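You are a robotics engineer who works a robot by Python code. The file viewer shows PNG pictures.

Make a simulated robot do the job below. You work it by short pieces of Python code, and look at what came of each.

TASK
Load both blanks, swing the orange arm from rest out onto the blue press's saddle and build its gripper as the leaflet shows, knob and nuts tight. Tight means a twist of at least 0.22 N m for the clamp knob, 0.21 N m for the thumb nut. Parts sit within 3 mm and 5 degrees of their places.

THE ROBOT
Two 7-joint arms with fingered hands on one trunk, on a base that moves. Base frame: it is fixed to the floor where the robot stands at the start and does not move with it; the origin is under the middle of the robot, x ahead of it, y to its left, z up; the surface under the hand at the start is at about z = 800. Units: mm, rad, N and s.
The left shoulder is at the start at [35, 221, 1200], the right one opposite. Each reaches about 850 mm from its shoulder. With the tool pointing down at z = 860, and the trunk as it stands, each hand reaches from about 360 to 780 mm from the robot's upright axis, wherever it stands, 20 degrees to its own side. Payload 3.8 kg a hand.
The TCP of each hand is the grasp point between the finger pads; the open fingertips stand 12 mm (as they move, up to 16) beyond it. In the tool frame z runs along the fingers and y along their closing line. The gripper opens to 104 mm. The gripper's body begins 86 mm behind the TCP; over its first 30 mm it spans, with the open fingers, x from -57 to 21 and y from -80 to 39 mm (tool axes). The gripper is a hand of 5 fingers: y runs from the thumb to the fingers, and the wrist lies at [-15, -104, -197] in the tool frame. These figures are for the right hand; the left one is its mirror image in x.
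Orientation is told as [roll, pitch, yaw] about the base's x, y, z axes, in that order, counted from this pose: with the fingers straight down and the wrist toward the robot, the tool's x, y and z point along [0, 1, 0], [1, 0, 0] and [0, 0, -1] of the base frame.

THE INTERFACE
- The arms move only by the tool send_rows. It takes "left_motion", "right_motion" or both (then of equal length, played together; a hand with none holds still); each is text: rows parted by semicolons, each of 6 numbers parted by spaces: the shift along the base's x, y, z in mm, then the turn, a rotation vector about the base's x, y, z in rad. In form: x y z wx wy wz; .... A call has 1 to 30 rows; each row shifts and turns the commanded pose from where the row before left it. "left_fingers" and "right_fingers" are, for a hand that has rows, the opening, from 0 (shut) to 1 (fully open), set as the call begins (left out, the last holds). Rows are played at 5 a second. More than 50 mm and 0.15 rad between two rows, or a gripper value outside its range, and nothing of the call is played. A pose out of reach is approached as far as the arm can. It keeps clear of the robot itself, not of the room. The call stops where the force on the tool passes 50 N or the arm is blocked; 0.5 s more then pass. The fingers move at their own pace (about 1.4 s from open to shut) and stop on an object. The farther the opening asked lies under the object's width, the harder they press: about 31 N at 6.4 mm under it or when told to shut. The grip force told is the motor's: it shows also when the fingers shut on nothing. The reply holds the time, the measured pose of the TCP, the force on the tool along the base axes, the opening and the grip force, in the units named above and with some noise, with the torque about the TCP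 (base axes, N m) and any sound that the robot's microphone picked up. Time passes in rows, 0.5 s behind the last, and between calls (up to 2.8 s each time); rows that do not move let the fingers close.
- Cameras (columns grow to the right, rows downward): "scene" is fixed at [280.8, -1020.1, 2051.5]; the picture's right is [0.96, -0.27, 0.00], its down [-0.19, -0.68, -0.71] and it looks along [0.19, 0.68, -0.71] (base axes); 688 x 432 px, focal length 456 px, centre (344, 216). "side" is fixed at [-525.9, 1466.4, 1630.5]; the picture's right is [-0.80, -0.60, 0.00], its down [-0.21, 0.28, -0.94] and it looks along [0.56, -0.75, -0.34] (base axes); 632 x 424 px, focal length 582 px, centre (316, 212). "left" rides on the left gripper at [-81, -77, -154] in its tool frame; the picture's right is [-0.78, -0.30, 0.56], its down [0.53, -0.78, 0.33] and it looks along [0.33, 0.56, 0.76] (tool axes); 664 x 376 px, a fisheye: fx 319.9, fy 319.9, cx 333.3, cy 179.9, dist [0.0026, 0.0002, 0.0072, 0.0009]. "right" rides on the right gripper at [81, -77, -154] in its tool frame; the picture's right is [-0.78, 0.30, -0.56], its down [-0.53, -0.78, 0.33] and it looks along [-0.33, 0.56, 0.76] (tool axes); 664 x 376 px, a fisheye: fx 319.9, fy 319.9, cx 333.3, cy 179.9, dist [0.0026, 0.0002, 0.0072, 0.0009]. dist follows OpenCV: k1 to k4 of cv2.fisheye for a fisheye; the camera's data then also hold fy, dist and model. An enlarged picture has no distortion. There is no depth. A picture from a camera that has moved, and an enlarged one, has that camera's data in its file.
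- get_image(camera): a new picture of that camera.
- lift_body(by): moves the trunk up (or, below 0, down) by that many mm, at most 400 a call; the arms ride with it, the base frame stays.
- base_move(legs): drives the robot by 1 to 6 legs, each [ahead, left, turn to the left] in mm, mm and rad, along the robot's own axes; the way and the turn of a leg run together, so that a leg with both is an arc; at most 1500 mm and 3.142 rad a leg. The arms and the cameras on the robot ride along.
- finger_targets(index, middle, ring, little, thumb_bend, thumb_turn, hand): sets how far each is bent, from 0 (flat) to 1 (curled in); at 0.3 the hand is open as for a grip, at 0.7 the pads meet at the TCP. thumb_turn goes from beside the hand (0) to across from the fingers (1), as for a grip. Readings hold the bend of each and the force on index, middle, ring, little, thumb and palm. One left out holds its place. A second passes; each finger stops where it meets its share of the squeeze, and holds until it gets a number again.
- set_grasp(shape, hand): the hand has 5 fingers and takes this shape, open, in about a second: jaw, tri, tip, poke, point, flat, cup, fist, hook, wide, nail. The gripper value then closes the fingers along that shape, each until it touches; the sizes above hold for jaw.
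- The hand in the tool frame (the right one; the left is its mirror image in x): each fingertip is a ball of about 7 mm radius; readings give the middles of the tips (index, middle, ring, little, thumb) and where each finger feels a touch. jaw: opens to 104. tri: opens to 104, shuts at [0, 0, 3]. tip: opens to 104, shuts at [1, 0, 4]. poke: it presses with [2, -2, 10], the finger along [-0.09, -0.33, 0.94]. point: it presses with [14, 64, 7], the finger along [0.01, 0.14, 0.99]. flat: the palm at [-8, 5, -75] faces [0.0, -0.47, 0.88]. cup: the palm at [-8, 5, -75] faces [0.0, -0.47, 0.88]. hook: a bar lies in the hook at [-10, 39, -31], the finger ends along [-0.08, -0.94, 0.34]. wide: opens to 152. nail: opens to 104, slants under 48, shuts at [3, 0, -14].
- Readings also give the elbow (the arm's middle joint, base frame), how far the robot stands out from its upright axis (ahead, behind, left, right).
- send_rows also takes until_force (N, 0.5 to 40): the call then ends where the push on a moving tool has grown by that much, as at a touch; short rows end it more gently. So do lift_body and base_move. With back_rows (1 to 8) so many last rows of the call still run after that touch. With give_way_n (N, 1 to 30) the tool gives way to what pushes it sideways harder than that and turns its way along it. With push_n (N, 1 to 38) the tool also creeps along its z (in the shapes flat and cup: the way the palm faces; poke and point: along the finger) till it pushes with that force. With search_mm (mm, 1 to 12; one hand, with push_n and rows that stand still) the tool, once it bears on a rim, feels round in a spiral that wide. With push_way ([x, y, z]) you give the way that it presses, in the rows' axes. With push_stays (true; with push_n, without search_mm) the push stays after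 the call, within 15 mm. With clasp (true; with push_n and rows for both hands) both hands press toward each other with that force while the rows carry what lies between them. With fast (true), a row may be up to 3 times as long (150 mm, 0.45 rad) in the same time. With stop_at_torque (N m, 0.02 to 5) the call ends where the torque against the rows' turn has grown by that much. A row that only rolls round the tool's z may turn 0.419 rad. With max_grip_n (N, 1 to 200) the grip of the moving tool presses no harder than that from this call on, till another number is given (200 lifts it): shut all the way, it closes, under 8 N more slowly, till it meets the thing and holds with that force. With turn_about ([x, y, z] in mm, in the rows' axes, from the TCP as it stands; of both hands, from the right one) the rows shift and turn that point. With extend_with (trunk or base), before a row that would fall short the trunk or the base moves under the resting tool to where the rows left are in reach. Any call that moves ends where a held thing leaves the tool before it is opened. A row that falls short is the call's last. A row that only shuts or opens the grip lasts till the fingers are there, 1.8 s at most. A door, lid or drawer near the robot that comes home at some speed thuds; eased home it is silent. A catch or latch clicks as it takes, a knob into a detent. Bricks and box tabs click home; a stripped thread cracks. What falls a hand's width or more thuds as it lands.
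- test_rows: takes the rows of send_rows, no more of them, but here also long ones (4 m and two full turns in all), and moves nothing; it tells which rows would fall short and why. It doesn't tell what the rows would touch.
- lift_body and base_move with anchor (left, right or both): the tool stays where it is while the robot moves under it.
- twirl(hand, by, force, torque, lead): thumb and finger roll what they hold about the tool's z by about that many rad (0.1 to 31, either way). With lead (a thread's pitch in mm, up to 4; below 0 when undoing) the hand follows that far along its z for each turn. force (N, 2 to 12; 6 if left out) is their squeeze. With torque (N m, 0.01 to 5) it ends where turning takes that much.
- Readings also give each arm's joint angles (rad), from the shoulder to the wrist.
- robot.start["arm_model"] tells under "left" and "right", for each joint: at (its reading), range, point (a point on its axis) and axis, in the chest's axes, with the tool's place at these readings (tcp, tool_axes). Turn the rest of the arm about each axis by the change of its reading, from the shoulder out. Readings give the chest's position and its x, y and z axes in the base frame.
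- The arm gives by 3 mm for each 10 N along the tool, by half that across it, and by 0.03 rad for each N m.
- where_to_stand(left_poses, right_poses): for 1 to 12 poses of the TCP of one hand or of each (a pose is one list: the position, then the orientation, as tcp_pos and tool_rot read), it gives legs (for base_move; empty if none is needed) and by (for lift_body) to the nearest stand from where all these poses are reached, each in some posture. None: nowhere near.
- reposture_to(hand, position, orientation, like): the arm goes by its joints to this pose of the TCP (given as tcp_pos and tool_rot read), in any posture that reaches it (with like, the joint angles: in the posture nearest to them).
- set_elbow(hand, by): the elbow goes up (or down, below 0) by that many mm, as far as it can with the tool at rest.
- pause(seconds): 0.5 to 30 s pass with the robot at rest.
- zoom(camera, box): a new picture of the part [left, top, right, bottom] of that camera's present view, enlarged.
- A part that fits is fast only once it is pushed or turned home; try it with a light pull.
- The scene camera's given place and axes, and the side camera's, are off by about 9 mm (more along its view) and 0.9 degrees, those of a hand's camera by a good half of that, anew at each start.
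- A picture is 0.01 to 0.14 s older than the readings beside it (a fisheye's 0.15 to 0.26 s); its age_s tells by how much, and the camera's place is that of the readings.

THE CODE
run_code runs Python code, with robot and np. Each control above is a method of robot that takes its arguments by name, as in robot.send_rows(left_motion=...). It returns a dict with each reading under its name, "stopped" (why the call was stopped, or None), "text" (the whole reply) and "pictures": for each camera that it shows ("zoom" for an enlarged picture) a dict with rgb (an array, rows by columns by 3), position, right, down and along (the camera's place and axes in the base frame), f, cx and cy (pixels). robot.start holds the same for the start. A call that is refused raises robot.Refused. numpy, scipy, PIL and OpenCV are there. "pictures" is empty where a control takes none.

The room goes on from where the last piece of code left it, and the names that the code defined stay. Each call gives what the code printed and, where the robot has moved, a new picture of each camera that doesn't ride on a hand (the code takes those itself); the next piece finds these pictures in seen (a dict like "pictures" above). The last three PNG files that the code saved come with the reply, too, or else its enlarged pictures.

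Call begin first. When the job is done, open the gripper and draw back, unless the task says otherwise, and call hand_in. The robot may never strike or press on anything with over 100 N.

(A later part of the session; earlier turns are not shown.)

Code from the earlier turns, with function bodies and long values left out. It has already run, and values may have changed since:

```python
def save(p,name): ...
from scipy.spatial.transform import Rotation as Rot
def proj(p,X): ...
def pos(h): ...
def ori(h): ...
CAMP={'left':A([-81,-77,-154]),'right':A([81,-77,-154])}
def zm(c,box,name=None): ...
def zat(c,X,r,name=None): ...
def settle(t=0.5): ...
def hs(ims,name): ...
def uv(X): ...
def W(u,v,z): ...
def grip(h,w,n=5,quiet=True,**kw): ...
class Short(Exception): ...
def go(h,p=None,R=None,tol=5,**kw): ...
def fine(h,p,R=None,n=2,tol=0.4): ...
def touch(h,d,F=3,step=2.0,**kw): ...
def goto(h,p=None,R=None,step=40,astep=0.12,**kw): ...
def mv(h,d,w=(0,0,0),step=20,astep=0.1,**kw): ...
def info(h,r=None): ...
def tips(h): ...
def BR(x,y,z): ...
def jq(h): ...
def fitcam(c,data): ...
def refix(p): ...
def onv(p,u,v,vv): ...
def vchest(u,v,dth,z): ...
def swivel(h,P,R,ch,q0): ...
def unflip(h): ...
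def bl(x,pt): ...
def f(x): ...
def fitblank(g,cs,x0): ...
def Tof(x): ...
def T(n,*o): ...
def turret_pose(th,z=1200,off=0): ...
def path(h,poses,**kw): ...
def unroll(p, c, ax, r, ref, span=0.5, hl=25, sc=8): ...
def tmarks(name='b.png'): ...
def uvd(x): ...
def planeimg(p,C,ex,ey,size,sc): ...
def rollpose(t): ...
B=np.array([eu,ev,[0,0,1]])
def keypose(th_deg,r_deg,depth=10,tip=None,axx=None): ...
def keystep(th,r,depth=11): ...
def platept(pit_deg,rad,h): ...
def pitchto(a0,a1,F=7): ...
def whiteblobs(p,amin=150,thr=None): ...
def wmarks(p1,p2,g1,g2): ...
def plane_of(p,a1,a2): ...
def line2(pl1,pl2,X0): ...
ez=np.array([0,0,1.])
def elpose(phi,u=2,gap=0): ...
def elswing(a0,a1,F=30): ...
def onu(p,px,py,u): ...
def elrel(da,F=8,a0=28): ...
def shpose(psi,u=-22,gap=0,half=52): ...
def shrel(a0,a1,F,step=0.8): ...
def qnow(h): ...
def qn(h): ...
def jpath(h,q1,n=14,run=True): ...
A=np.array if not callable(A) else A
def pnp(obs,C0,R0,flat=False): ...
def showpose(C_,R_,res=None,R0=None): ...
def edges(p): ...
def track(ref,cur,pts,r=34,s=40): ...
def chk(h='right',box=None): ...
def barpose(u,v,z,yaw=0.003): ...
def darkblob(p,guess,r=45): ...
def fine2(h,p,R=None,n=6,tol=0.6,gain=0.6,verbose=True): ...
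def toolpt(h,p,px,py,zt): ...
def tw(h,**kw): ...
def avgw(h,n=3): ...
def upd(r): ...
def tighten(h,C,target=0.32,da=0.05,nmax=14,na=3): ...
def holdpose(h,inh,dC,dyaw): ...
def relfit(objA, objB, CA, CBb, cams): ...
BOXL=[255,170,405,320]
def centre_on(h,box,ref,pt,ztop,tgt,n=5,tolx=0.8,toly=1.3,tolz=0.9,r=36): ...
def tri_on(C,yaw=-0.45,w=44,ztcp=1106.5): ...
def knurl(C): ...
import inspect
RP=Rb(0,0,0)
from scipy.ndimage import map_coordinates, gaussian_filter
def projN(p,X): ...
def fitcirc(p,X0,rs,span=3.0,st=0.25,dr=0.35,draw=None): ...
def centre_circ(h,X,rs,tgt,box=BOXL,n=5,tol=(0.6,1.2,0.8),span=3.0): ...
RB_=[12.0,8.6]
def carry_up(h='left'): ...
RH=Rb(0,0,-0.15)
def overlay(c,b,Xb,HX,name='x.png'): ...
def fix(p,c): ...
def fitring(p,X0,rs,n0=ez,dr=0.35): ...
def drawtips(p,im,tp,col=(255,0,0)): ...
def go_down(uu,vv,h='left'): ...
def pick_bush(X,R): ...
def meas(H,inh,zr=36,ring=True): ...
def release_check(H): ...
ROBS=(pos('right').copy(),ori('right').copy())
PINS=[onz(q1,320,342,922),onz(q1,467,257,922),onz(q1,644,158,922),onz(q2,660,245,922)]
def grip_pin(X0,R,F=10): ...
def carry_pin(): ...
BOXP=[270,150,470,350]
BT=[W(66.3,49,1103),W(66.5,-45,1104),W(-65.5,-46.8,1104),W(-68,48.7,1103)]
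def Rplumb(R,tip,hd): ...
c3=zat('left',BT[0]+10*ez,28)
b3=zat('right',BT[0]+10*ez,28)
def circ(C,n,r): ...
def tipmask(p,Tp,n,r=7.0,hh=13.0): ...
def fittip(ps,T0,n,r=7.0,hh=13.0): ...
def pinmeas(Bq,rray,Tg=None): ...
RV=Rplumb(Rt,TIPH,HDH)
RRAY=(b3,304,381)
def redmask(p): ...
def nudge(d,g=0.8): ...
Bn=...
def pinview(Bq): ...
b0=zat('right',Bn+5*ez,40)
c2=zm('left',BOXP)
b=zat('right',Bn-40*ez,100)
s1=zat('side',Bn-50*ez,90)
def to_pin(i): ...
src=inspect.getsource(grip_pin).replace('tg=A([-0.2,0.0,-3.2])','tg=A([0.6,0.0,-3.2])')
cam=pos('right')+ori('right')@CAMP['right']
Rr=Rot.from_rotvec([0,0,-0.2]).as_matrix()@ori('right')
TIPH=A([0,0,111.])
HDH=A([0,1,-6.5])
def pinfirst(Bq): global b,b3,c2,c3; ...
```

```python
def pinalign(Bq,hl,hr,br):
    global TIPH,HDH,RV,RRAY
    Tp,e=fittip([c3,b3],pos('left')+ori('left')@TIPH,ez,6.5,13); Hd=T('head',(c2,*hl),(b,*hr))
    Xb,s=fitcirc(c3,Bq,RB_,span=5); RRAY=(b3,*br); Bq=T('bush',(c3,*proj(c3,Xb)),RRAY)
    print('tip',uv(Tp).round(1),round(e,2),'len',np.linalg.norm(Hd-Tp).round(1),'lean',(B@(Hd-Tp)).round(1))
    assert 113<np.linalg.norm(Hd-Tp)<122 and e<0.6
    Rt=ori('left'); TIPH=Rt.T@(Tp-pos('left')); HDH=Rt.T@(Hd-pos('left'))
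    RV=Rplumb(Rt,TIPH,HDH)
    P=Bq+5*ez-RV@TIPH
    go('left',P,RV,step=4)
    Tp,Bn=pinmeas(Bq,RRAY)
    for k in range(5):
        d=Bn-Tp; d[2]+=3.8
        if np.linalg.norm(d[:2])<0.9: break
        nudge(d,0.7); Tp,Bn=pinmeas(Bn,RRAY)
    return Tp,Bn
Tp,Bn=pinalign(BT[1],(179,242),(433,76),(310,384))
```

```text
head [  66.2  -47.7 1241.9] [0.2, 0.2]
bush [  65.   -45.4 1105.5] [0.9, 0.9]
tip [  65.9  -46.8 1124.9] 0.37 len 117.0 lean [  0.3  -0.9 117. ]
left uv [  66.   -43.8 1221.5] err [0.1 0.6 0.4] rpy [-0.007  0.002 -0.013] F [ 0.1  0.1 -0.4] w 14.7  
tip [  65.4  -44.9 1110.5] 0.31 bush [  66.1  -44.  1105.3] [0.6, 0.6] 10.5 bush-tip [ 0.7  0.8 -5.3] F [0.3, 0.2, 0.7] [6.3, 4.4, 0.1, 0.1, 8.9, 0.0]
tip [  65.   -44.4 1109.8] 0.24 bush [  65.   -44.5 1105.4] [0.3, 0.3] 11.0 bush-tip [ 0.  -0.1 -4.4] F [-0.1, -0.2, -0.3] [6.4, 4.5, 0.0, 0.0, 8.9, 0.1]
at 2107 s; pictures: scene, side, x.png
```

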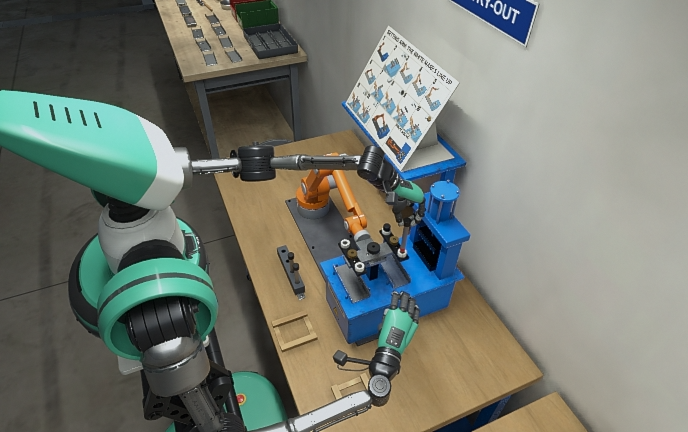

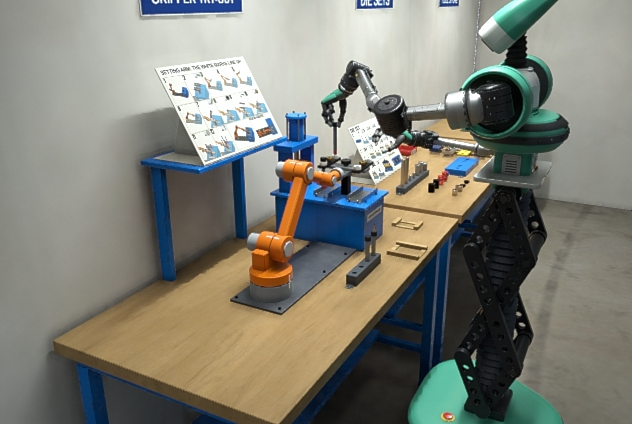

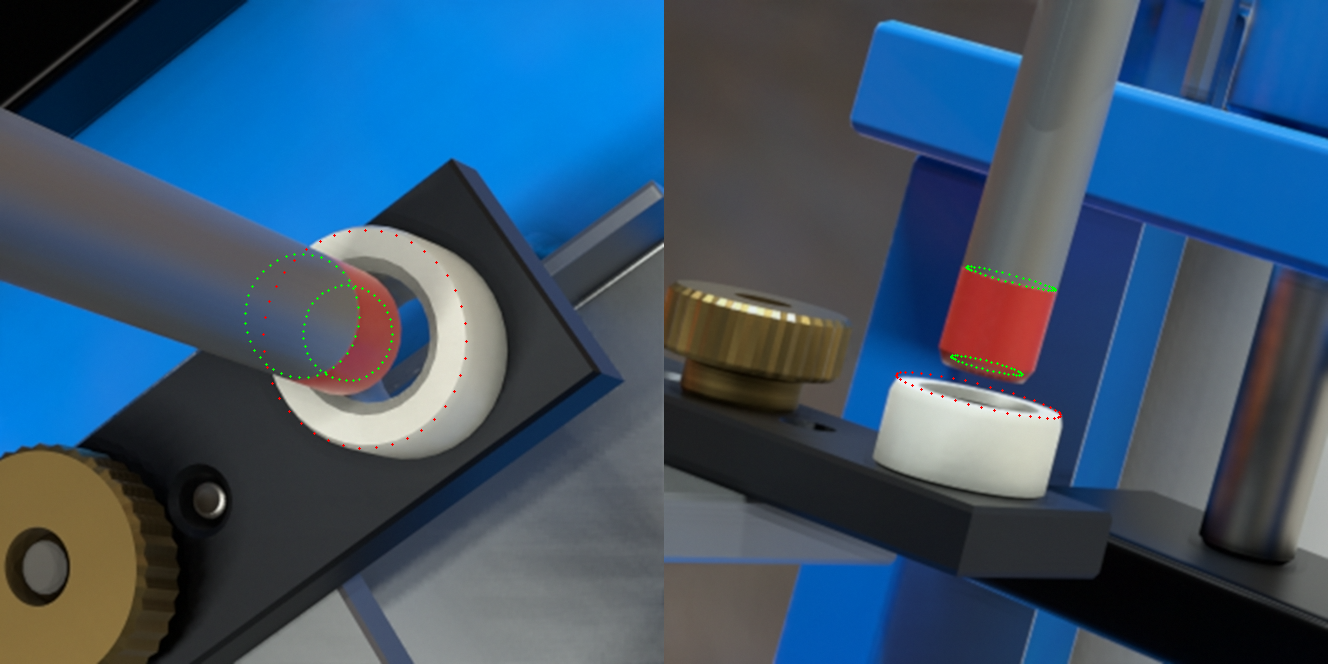

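```python
def pinfeed(Bn):
    for d,F,st in [(15,2.0,1.0),(35,2.5,2.0),(35,2.5,2.0),(28,2.2,1.0)]:
        r=touch('left',-d*ez,F=F,step=st)
        if r['stopped']: break
    settle(0.5); hz=(pos('left')+ori('left')@HDH)[2]; print('head top z',hz)
    b0=zat('right',Bn+5*ez,40)
    if hz>1123.5:
        pinview(Bn); print('NOT HOME'); return False
    grip('left',36,n=5,max_grip_n=6); settle(0.5)
    go('left',pos('left')+32*ez,step=6); settle(0.7)
    c2=zm('left',BOXP); b=zat('right',Bn-40*ez,100); hs([b0['rgb'],b['rgb'],c2['rgb']],'x.png'); return True
ok=pinfeed(Bn)
```

```text
left touch uv [  66.5  -42.4 1204.9] F [1.1 0.3 0.2] M [-0.04  0.    0.  ] ff [6.0, 5.0, 0.1, 0.1, 8.7, 0.1] None 
left touch uv [  66.3  -42.2 1170.4] F [ 0.5 -0.1 -0.9] M [-0.01 -0.03  0.02] ff [6.7, 5.6, 0.0, 0.0, 9.0, 0.0] None 
left touch uv [  66.   -43.2 1137.3] F [ 0.1 -0.4 -0.3] M [ 0.   -0.02  0.  ] ff [6.8, 4.5, 0.0, 0.0, 9.0, 0.0] None 
left touch uv [  66.   -42.6 1115. ] F [ 0.6 -0.4  1.2] M [ 0.01 -0.07 -0.03] ff [6.8, 6.2, 0.0, 0.0, 9.3, 0.1] stopped in row 24 (left hand): the force on the tool changed by as much as was asked; the commanded pose now lies on the row's line, as far along as the tool got stopped in row 24 (left hand): the force on the tool changed by as much as was asked; the commanded pose now lies on the row's line, as far along as the tool got
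head top z 1121.3019088277865
left uv [  65.6  -42.6 1147.7] err [-0.5  0.   1.2] rpy [-0.007  0.    -0.013] F [-0.1  0.1 -0.2] w 34.6
at 2129 s; pictures: scene, side, x.png
```

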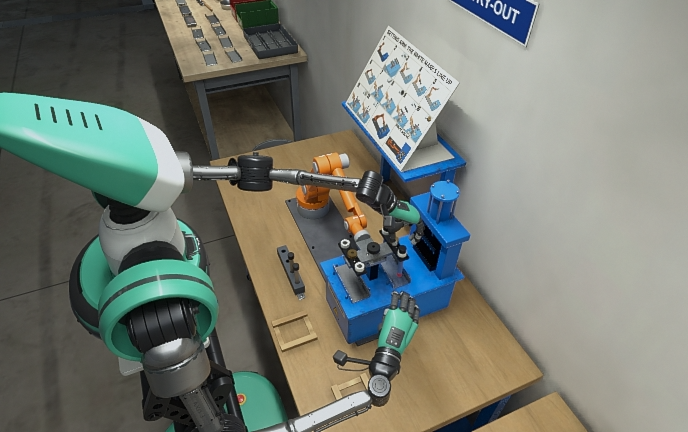

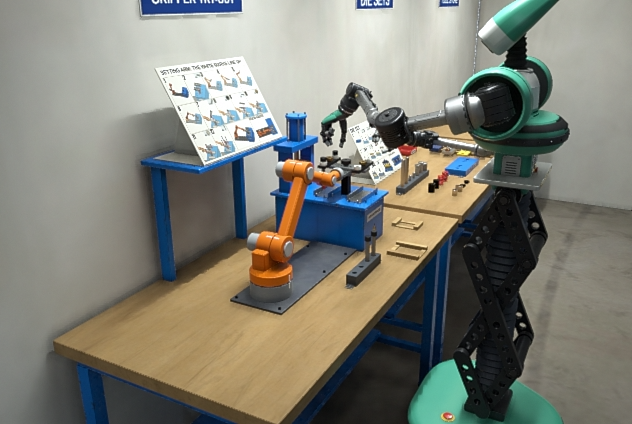

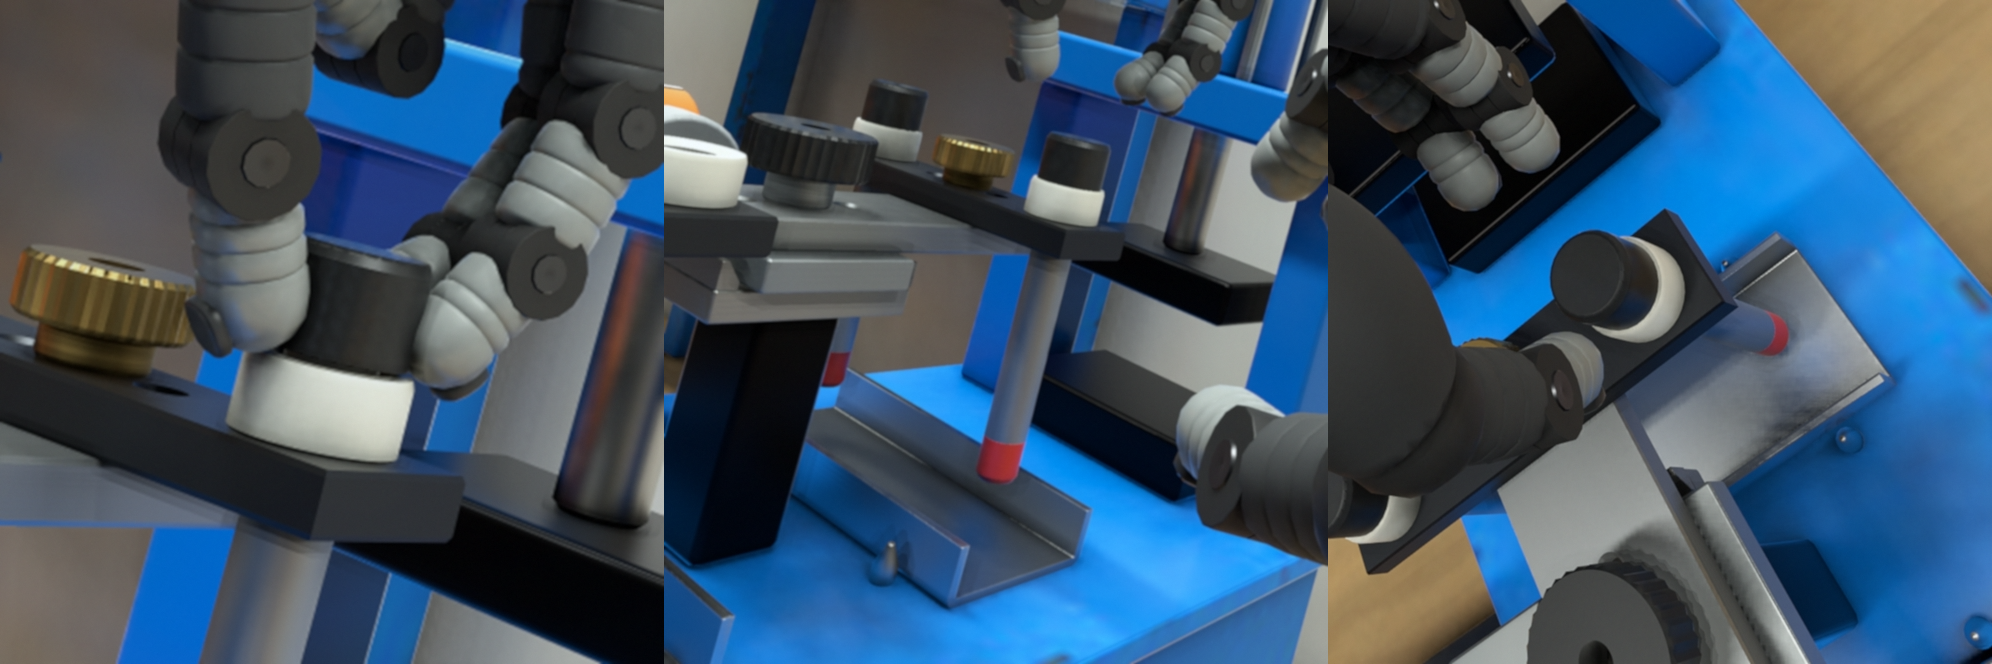

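```python
to_pin(2)
INH,REF=grip_pin(PINS[2],RP)
```

```text
left uv [  65.1  -42.4 1170.7] err [-0.5  0.1  0.7] rpy [-0.007  0.002 -0.013] F [ 0.6  0.4 -0.6] w 34.6  
left uv [ -59.4   48.7 1170.9] err [ 0.8 -1.2 -1.1] rpy [-0.003 -0.003  0.141] F [-1.  -1.   0.5] w 34.7  
left uv [-149.5  111.1 1140.6] err [0.4 1.2 0.6] rpy [-0.003 -0.003  0.139] F [ 0.4 -0.1 -0.2] w 34.7  
left uv [-181.5  183.3 1045.2] err [-1.2 -1.9  0.2] rpy [-0.003 -0.003  0.139] F [ 0.4  0.5 -0.3] w 34.7  
left uv [-184.8  218.2  989.9] err [ 0.8 -0.3 -2.1] rpy [0.002 0.004 0.146] F [ 0.3 -0.3 -0.4] w 34.7  
left uv [-186.1  219.9  948.1] err [-0.8  1.2  1.1] rpy [0.004 0.003 0.134] F [0.  0.1 0. ] w 34.7  
pin [-185.5  218.4  920.8] 11.5
left uv [-185.5  218.6  932.9] err [-0.1  0.8  1.3] rpy [-0.001 -0.004  0.143] F [-0.2 -0.9  0. ] w 33.5  
left touch uv [-184.6  217.   916.7] F [-0.3  0.8 -0.5] M [-0.01 -0.03  0.  ] ff [0.0, 0.1, 0.0, 0.0, 0.1, 0.1] None 
  centre 0 [-184.4  219.5  920.8] 10.5 [ 2.02  0.2  -0.9 ]
  centre 1 [-185.4  219.4  920.8] 11.8 [ 0.67 -0.6  -0.6 ]
14.5 [5.4, 4.1, 0.0, 0.1, 9.0, 0.0] (array([ 0.65, -0.35,  0.1 ]), array([ 0.015, -0.01 , -0.005]))
  tips [[-8.5, 14.2, 4.2], [10.0, 14.3, 2.7], [25.3, -4.4, -65.8], [36.8, -5.5, -69.9], [0.2, -14.2, 2.9]] touch [[-6.1, 10.0, 4.2], [6.8, 9.4, 3.0], None, None, [-0.5, -9.6, 2.6]]
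in tool [ 2.02  2.29 -3.99] 9.8
left uv [-185.9  219.4  929.3] err [-1.3  1.   0.5] rpy [-0.001 -0.004  0.143] F [ 0.2  0.4 -1.3] w 14.5  
(array([ 0.2  , -0.367, -0.3  ]), array([ 0.007,  0.007, -0.01 ])) 14.6 [6.1, 5.6, 0.0, 0.0, 9.1, 0.1]
at 2150 s; pictures: scene, side, x.png
```

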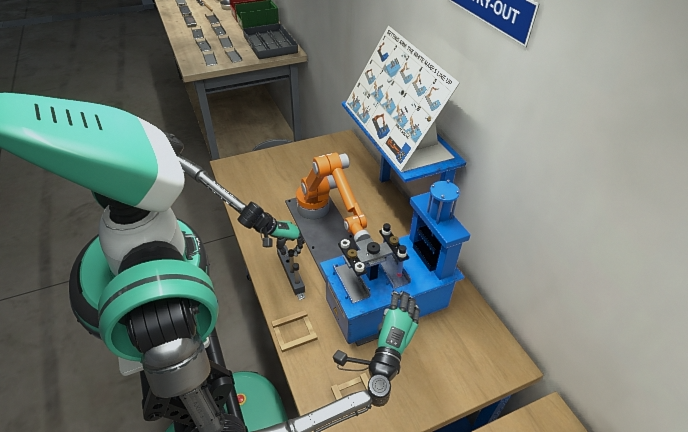

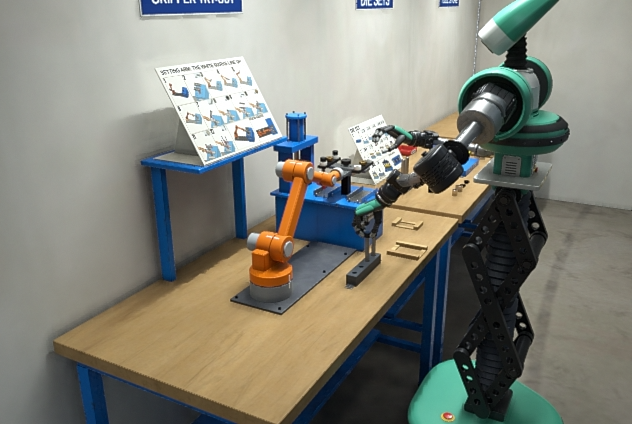

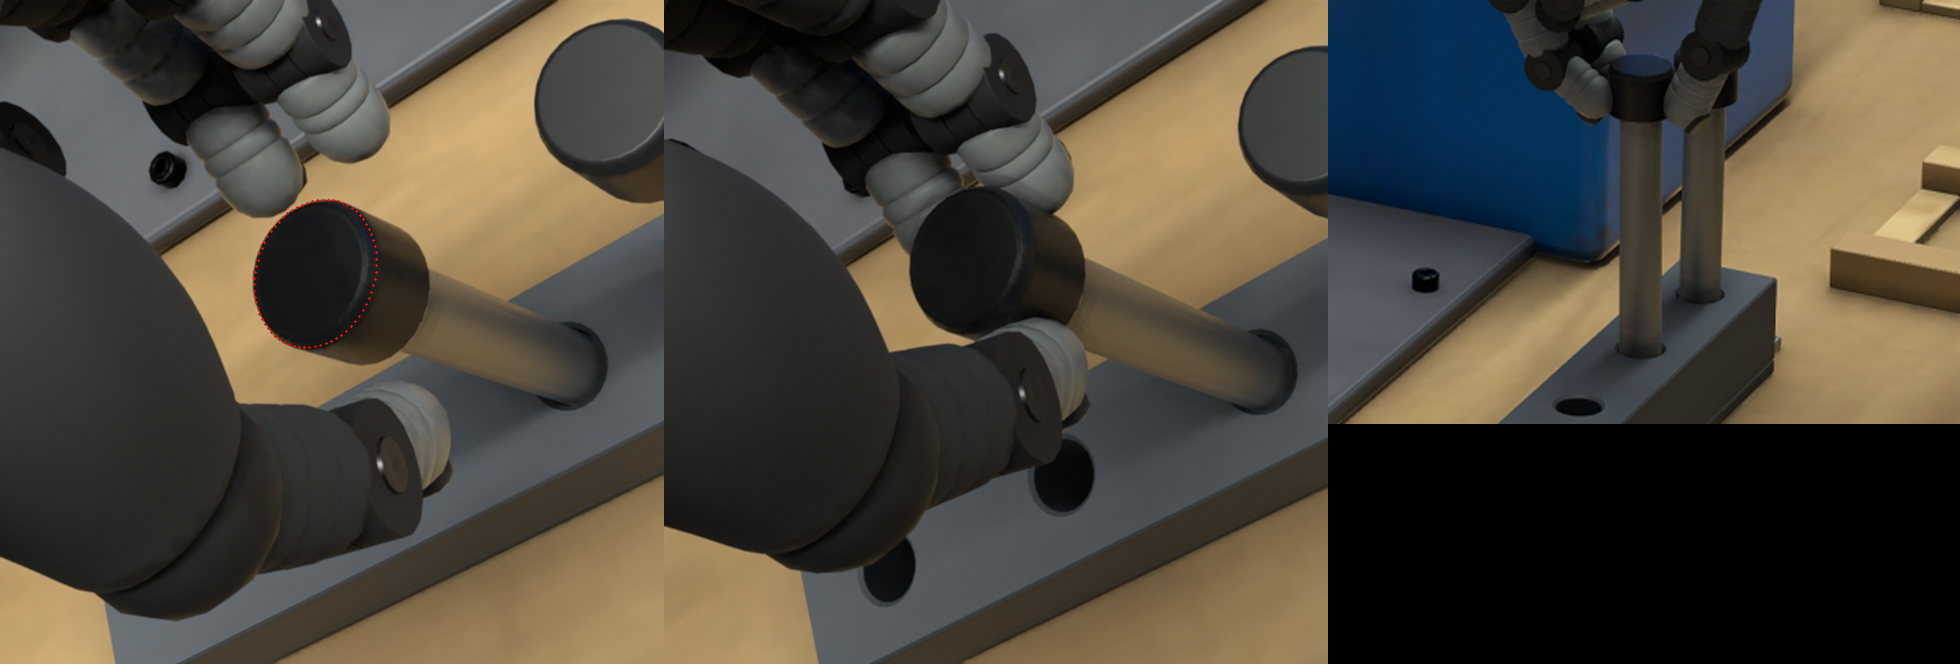

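```python
r=touch('left',45*ez,F=4,step=3); settle(0.5)
REF=zm('left',BOXL); HP=[(300,215),(400,240)]
go('right',W(-95,-170,1140),ROBS[1],step=15)
c,e=carry_pin()
TIPH=A([0,0,111.]); HDH=A([0,1,-6.5])
go('left',BT[3]+22*ez-RH@TIPH,RH,step=10); settle(0.7)
pinfirst(BT[3])
```

```text
left touch uv [-186.2  219.   973.6] F [ 1.1  0.1 -0.6] M [-0.03 -0.03 -0.04] ff [6.7, 4.9, 0.0, 0.1, 8.9, 0.0] None 
right uv [ -97.  -172.2 1141.5] err [-1.7 -2.4  1.5] rpy [ 0.583 -0.986  0.738] F [ 0.8 -0.2  0.5] w 34.0  
left uv [-186.   217.8 1067.2] err [ 0.4 -1.4  2.2] rpy [ 0.001 -0.003  0.14 ] F [ 0.8  0.4 -1.2] w 13.5  
left uv [-164.7  199.4 1083.9] err [ 0.4 -0.5 -1.1] rpy [-0.001 -0.002  0.136] F [ 0.2  0.4 -0.2] w 13.3  
left uv [-139.4  151.9 1149.4] err [ 0.4  2.  -0.6] rpy [-0.001  0.001  0.138] F [-0.7  0.1 -0.9] w 13.2  
left uv [-119.8   88.6 1245.7] err [ 0.4 -1.4  0.7] rpy [-0.001  0.004  0.146] F [ 0.  0. -1.] w 13.2  
   shift [(-2, 3, 0.96), (-1, 3, 0.54)] ff [7.5, 4.5, 0.1, 0.0, 9.4, 0.1] w 14.2
left uv [ -65.7   49.8 1235.5] err [ 2.1  1.4 -0.5] rpy [ 0.002  0.007 -0.011] F [ 0.2 -0.2 -0.4] w 14.1
at 2167 s; pictures: scene, side, x.png, a.png
```

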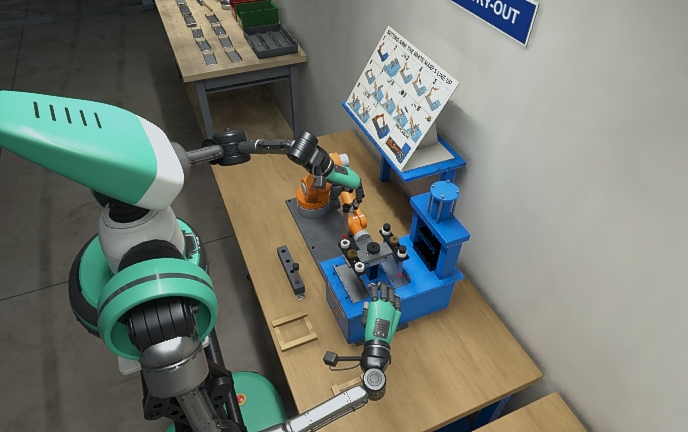

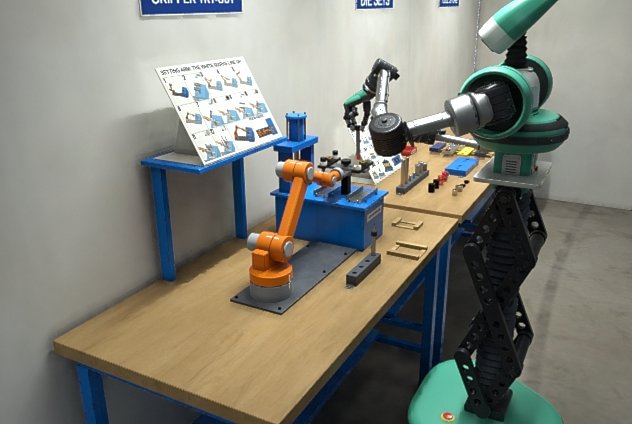

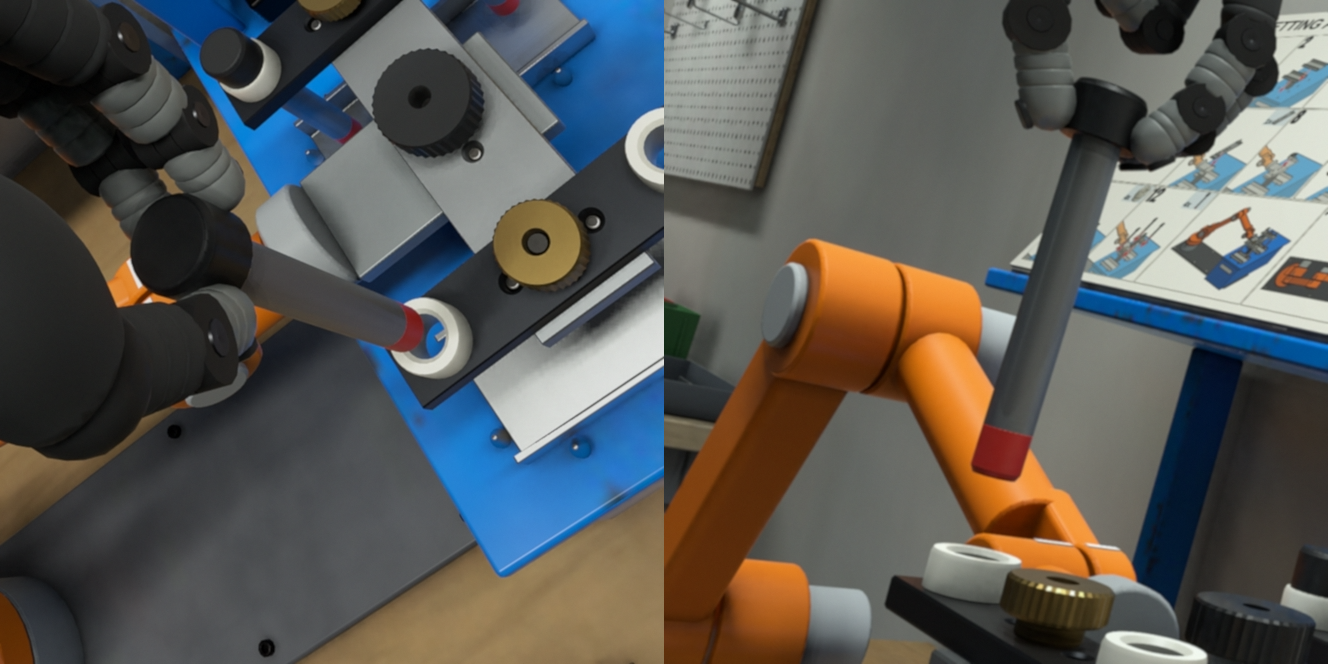

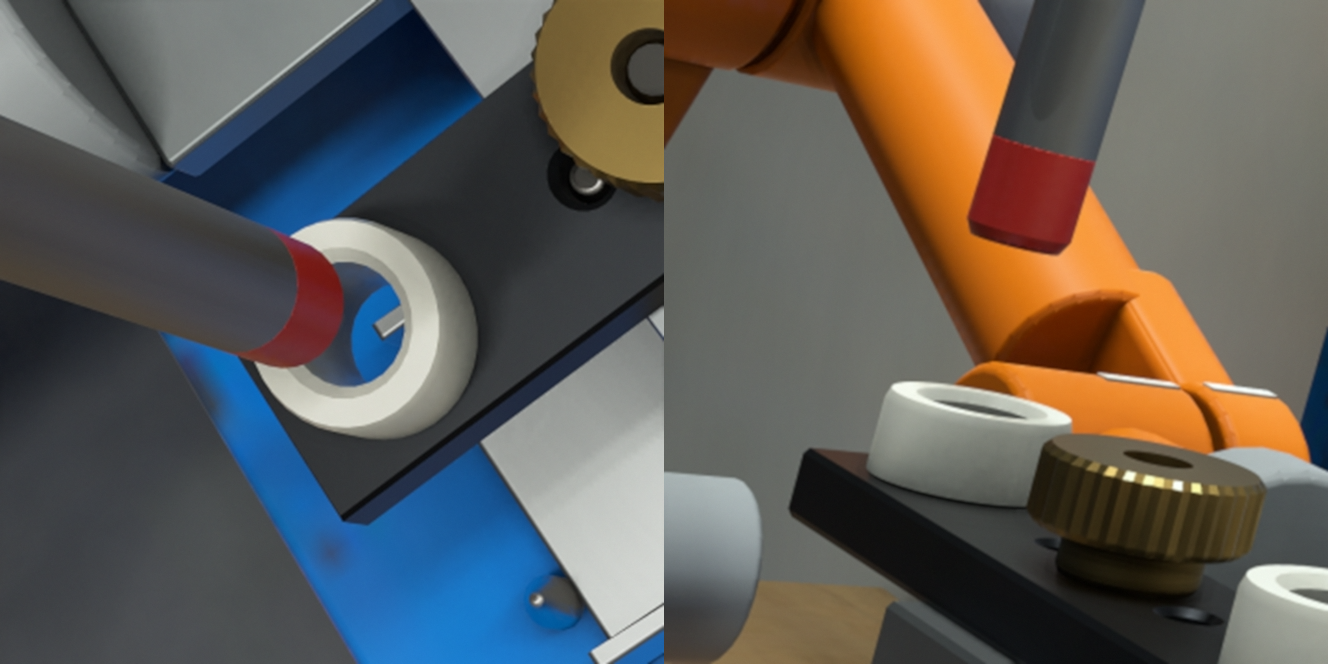

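```python
def redmask(p):
    r=p['rgb'].astype(float); m=(r[...,0]>1.35*r[...,1])&(r[...,0]>1.3*r[...,2])&(r[...,0]>70)&(r[...,2]>0.75*r[...,1])
    return gaussian_filter(m.astype(float),1.0)
Tp,Bn=pinalign(BT[3],(173,245),(448,88),(317,403))
```

```text
head [ -66.8   49.3 1243.7] [0.1, 0.1]
bush [ -66.8   49.9 1101.6] [0.9, 0.9]
tip [ -69.2   47.6 1126.4] 0.37 len 117.3 lean [  2.4   1.7 117.3]
left uv [ -68.4   50.4 1216.1] err [-2.5 -0.5  0.4] rpy [ 0.019 -0.02  -0.01 ] F [ 0.3 -0.2 -0.9] w 13.6  
tip [ -66.1   51.8 1106.3] 0.2 bush [ -67.1   50.5 1101.4] [0.2, 0.2] 11.7 bush-tip [-1.1 -1.3 -4.9] F [0.5, 0.9, -1.2] [4.2, 3.4, 0.0, 0.1, 5.9, 0.0]
tip [ -67.2   50.9 1105.1] 0.2 bush [ -67.4   50.3 1101.4] [0.1, 0.1] 11.8 bush-tip [-0.3 -0.6 -3.7] F [0.2, -0.1, -0.2] [4.3, 3.4, 0.0, 0.0, 5.9, 0.0]
at 2171 s; pictures: scene, side, x.png
```

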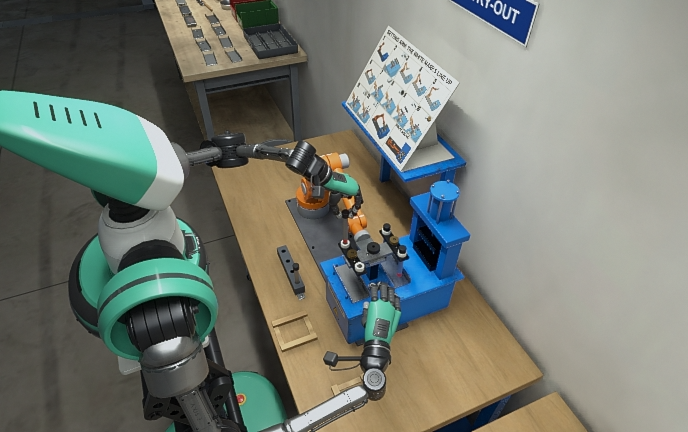

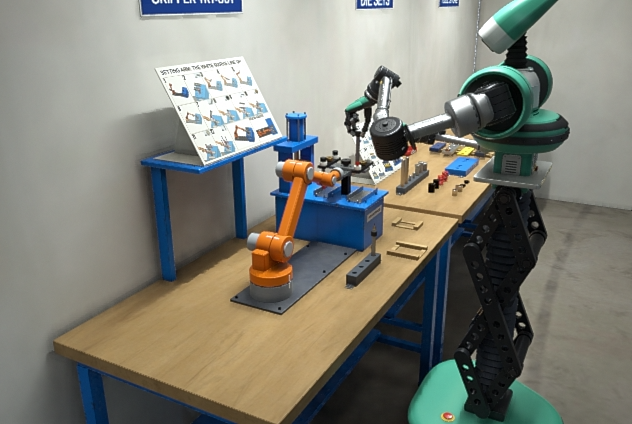

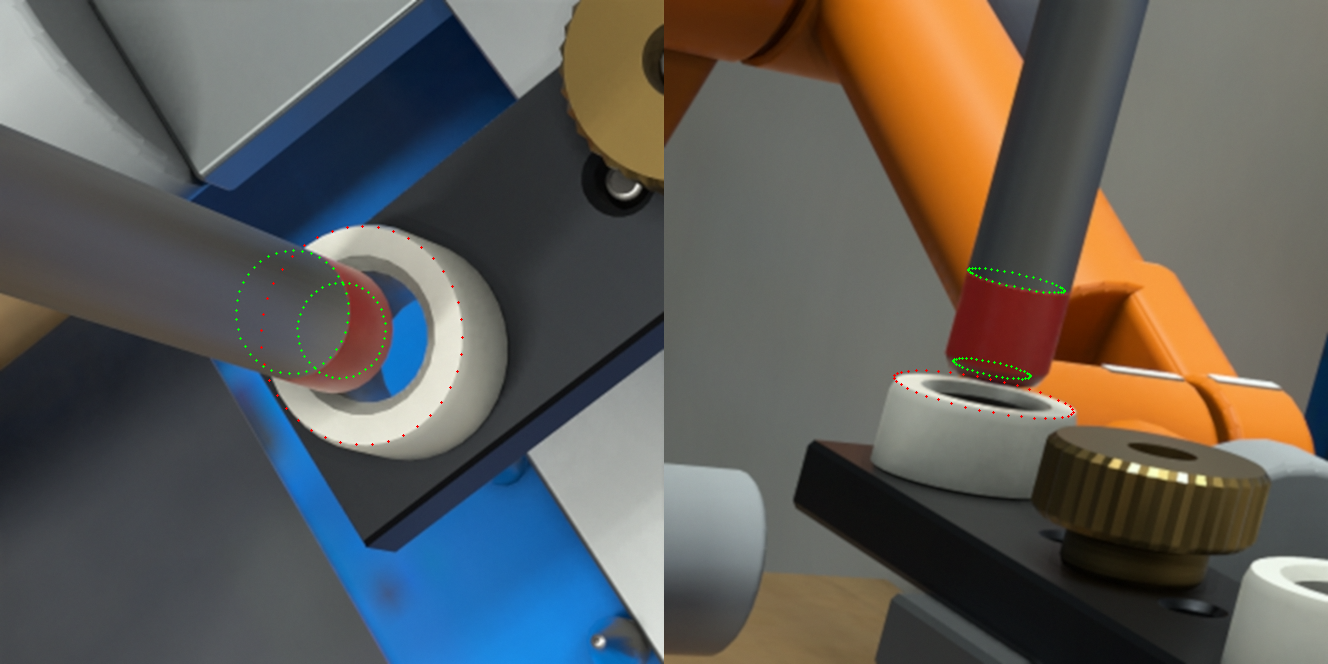

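```python
ok=pinfeed(Bn)
```

```text
left touch uv [ -67.5   48.2 1201. ] F [ 0.3 -0.6  0. ] M [ 0.04  0.   -0.01] ff [4.3, 3.3, 0.0, 0.0, 6.1, 0.0] None 
left touch uv [ -69.2   47.5 1166.8] F [ 0.1  0.1 -0.7] M [0.   0.01 0.  ] ff [4.9, 2.9, 0.0, 0.0, 6.4, 0.0] None 
left touch uv [ -68.4   48.6 1133.4] F [-0.1  0.3 -0.6] M [ 0.   -0.01 -0.02] ff [4.8, 2.8, 0.0, 0.0, 6.3, 0.0] None 
left touch uv [ -69.4   48.7 1113.9] F [-0.3  0.9  0.9] M [0.02 0.01 0.  ] ff [4.7, 5.2, 0.0, 0.0, 7.3, 0.1] stopped in row 23 (left hand): the force on the tool changed by as much as was asked; the commanded pose now lies on the row's line, as far along as the tool got stopped in row 23 (left hand): the force on the tool changed by as much as was asked; the commanded pose now lies on the row's line, as far along as the tool got
head top z 1122.1012267944575
left uv [ -68.9   48.7 1143.5] err [ 0.5  0.2 -2.1] rpy [ 0.02  -0.018 -0.011] F [-1.3 -0.4 -0.4] w 34.1
at 2193 s; pictures: scene, side, x.png
```

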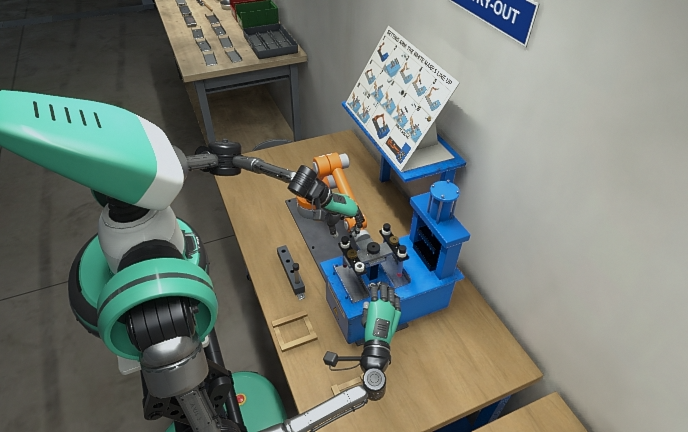

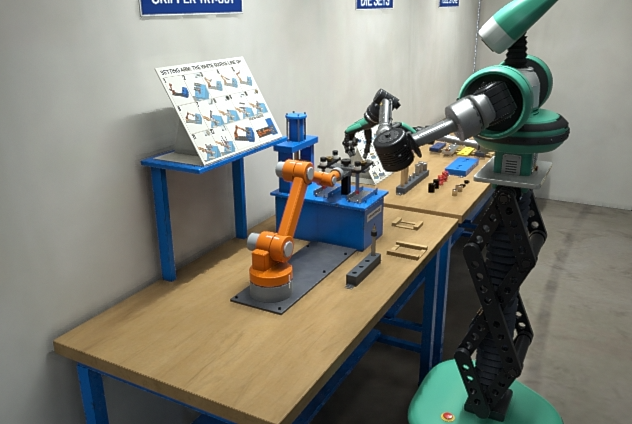

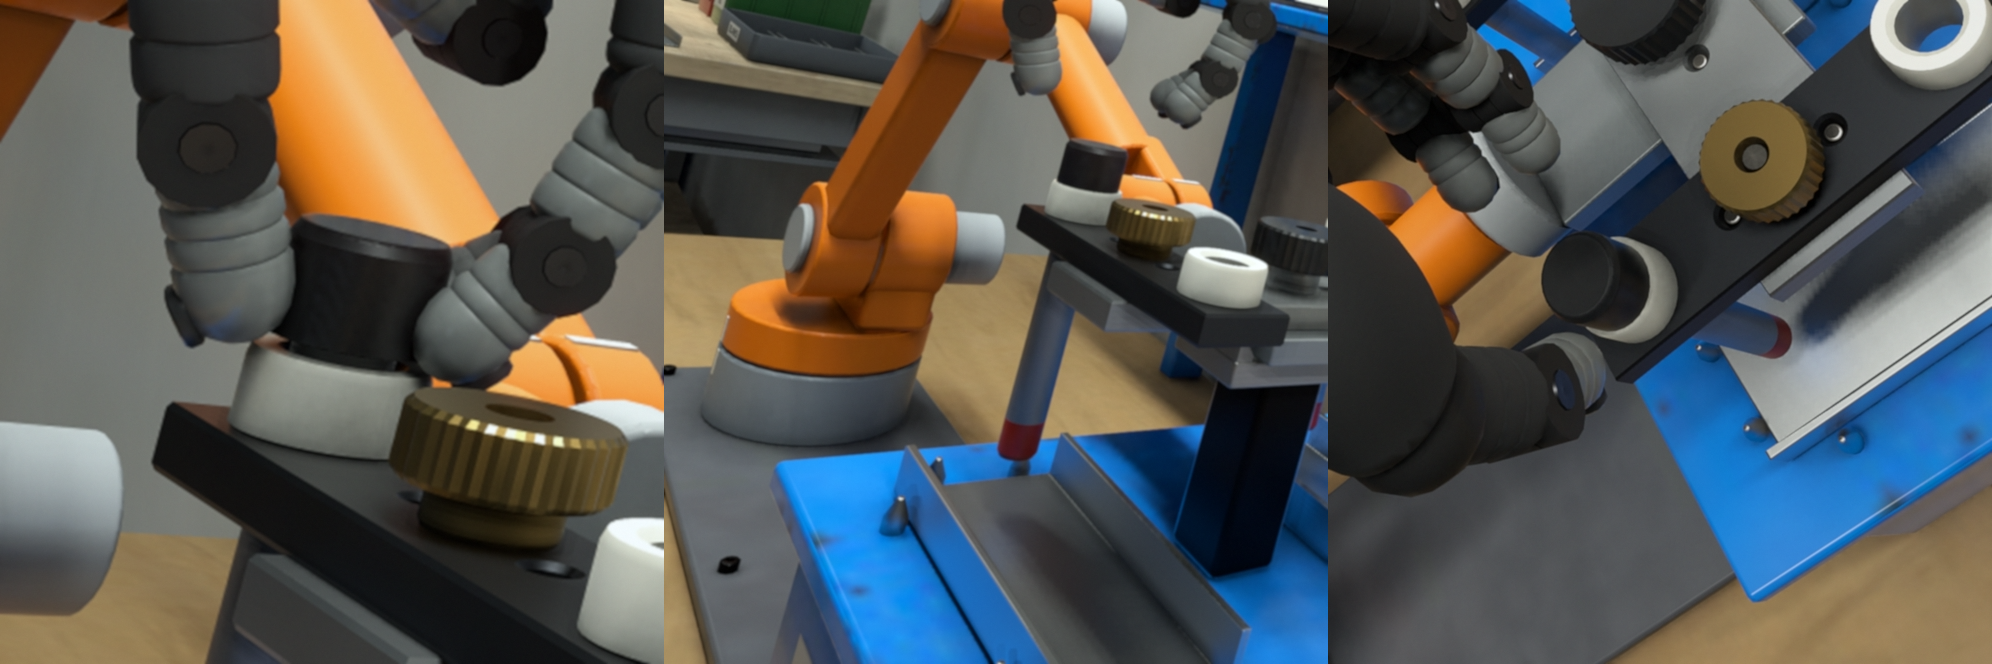

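```python
to_pin(3)
INH,REF=grip_pin(PINS[3],RP)
```

```text
left uv [ -68.1   48.6 1170.3] err [0.8 0.  0.3] rpy [ 0.018 -0.016 -0.01 ] F [-0.2  0.  -0.2] w 34.1  
left uv [ -59.9   51.6 1172.1] err [-0.1  1.6  0.1] rpy [-0.002 -0.003  0.136] F [ 0.6 -0.3  0.2] w 34.1  
left uv [-149.4  107.9 1138.2] err [ 0.9 -2.  -1.8] rpy [0.002 0.001 0.136] F [-0.9  0.3  0.5] w 34.1  
left uv [-182.2  186.1 1047.9] err [-2.3  0.8  2.9] rpy [0.001 0.002 0.144] F [0.1 0.2 0.8] w 34.1  
left uv [-184.6  170.   991.7] err [ 0.4  0.4 -0.3] rpy [0.001 0.002 0.144] F [-0.1 -0.1 -0.2] w 34.1  
left uv [-184.8  168.7  946.3] err [ 0.4 -0.9 -0.7] rpy [ 0.    -0.005  0.136] F [ 0.   0.2 -0.6] w 34.1  
pin [-184.7  168.1  920.8] 11.8
left uv [-185.6  166.7  931.5] err [-0.8 -0.9 -0.1] rpy [0.002 0.    0.144] F [-0.4  0.   0.5] w 34.1  
left touch uv [-183.4  168.7  917. ] F [-0.2  0.8  1.3] M [ 0.    0.01 -0.04] ff [0.0, 0.0, 0.0, 0.1, 0.0, 0.1] None 
  centre 0 [-184.1  168.8  920.8] 11.4 [-0.33 -0.63 -0.4 ]
13.4 [5.7, 4.8, 0.1, 0.0, 9.6, 0.1] (array([-0.15, -0.15,  0.05]), array([-0.01 ,  0.005, -0.02 ]))
  tips [[-9.6, 13.7, 4.6], [8.7, 14.6, 2.8], [25.0, -4.8, -65.2], [37.6, -6.3, -70.5], [0.7, -15.4, 2.7]] touch [[-6.7, 10.3, 4.7], [5.7, 10.4, 3.0], None, None, [0.7, -10.3, 2.6]]
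in tool [ 0.59  1.69 -3.8 ] 10.3
left uv [-183.7  168.   929.6] err [-0.1 -0.7  0.6] rpy [0.002 0.    0.144] F [-0.1  0.3  0.6] w 13.6  
(array([-0.267,  0.4  , -0.267]), array([-0.033, -0.01 , -0.003])) 12.4 [5.5, 4.4, 0.0, 0.1, 9.9, 0.0]
at 2212 s; pictures: scene, side, x.png
```

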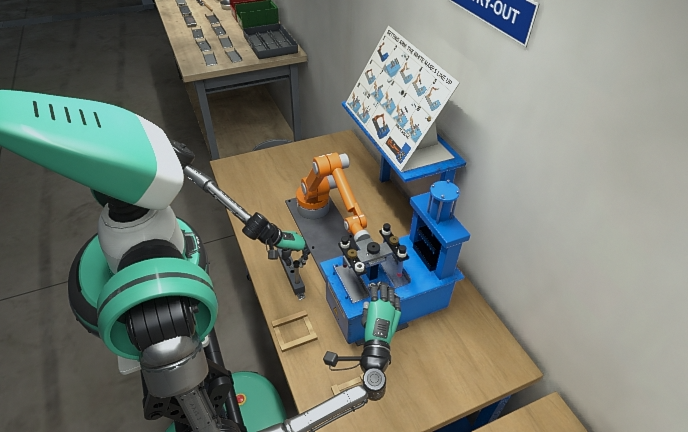

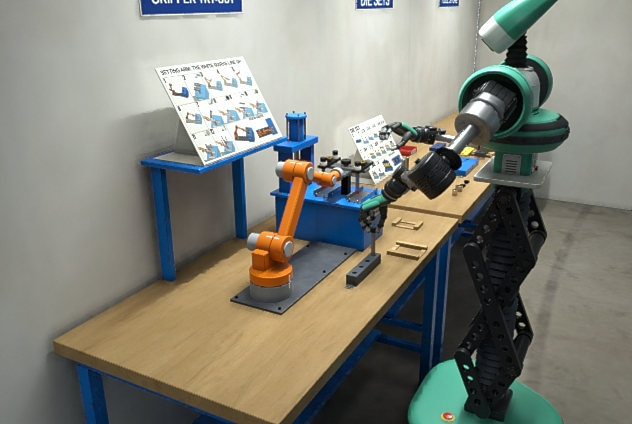

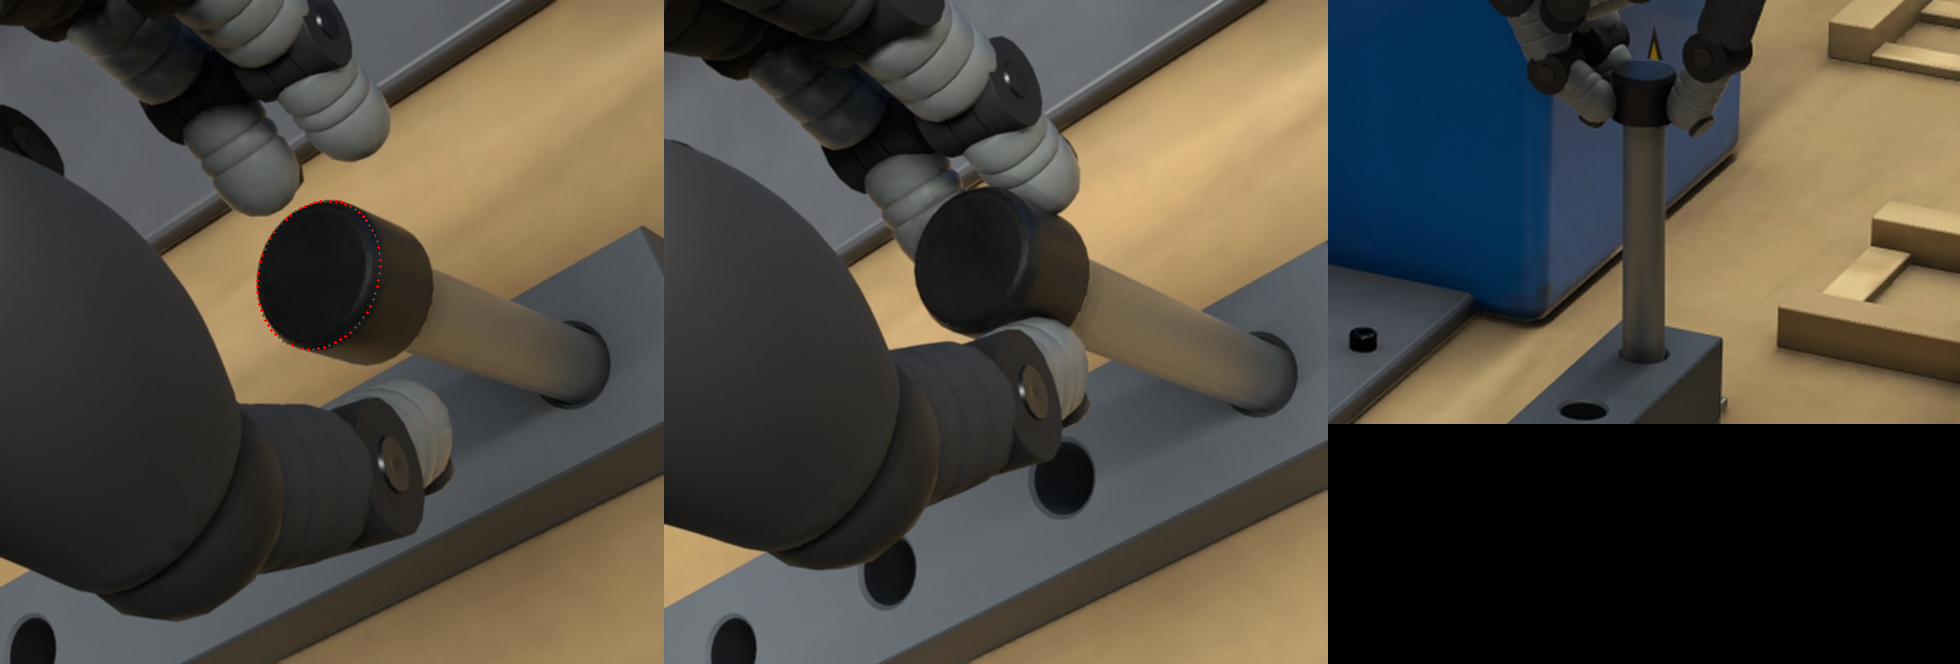

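```python
r=touch('left',45*ez,F=4,step=3); settle(0.5)
REF=zm('left',BOXL); HP=[(300,215),(400,240)]
go('right',W(-85,-195,1122),ROBS[1],step=15)
c,e=carry_pin()
TIPH=A([0,0,111.]); HDH=A([0,1,-6.5])
go('left',W(-105,-25,1245),RH,step=12)
go('left',BT[2]+22*ez-RH@TIPH,RH,step=10); settle(0.7)
pinfirst(BT[2])
```

```text
left touch uv [-183.6  168.4  973.8] F [-0.8  0.7 -1.1] M [ 0.04 -0.01  0.  ] ff [7.7, 5.2, 0.1, 0.0, 10.3, 0.0] None 
right uv [ -83.9 -196.1 1122.3] err [ 1.3 -0.9  0.3] rpy [ 0.585 -0.988  0.735] F [-0.6  0.5 -0.7] w 34.0  
left uv [-184.2  168.6 1066.6] err [-0.8  0.1  1.6] rpy [0.002 0.    0.144] F [ 0.3  0.  -0.3] w 13.2  
left uv [-162.9  200.5 1084.4] err [ 2.   0.8 -0.6] rpy [-0.007  0.     0.133] F [ 0.1  0.2 -0.9] w 12.3  
left uv [-143.9  148.  1151.7] err [-3.5 -2.5  1.7] rpy [0.001 0.002 0.141] F [ 0.2 -0.1 -0.7] w 12.1  
left uv [-116.9   91.2 1243.9] err [ 2.9  1.6 -1.1] rpy [0.003 0.002 0.141] F [ 1.1  0.  -1.2] w 12.1  
   shift [(2, -1, 0.96), (2, -2, 0.53)] ff [6.6, 4.7, 0.0, 0.0, 9.6, 0.0] w 12.1
left uv [-104.8  -24.2 1244.2] err [ 0.1  0.8 -0.8] rpy [-0.003 -0.006 -0.01 ] F [ 0.6  0.1 -0.1] w 12.1  
left uv [ -66.7  -46.8 1236.6] err [-1.2 -0.1 -0.4] rpy [-0.001  0.003 -0.011] F [-0.6  0.4 -0.7] w 13.3
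at 2231 s; pictures: scene, side, x.png, a.png
```

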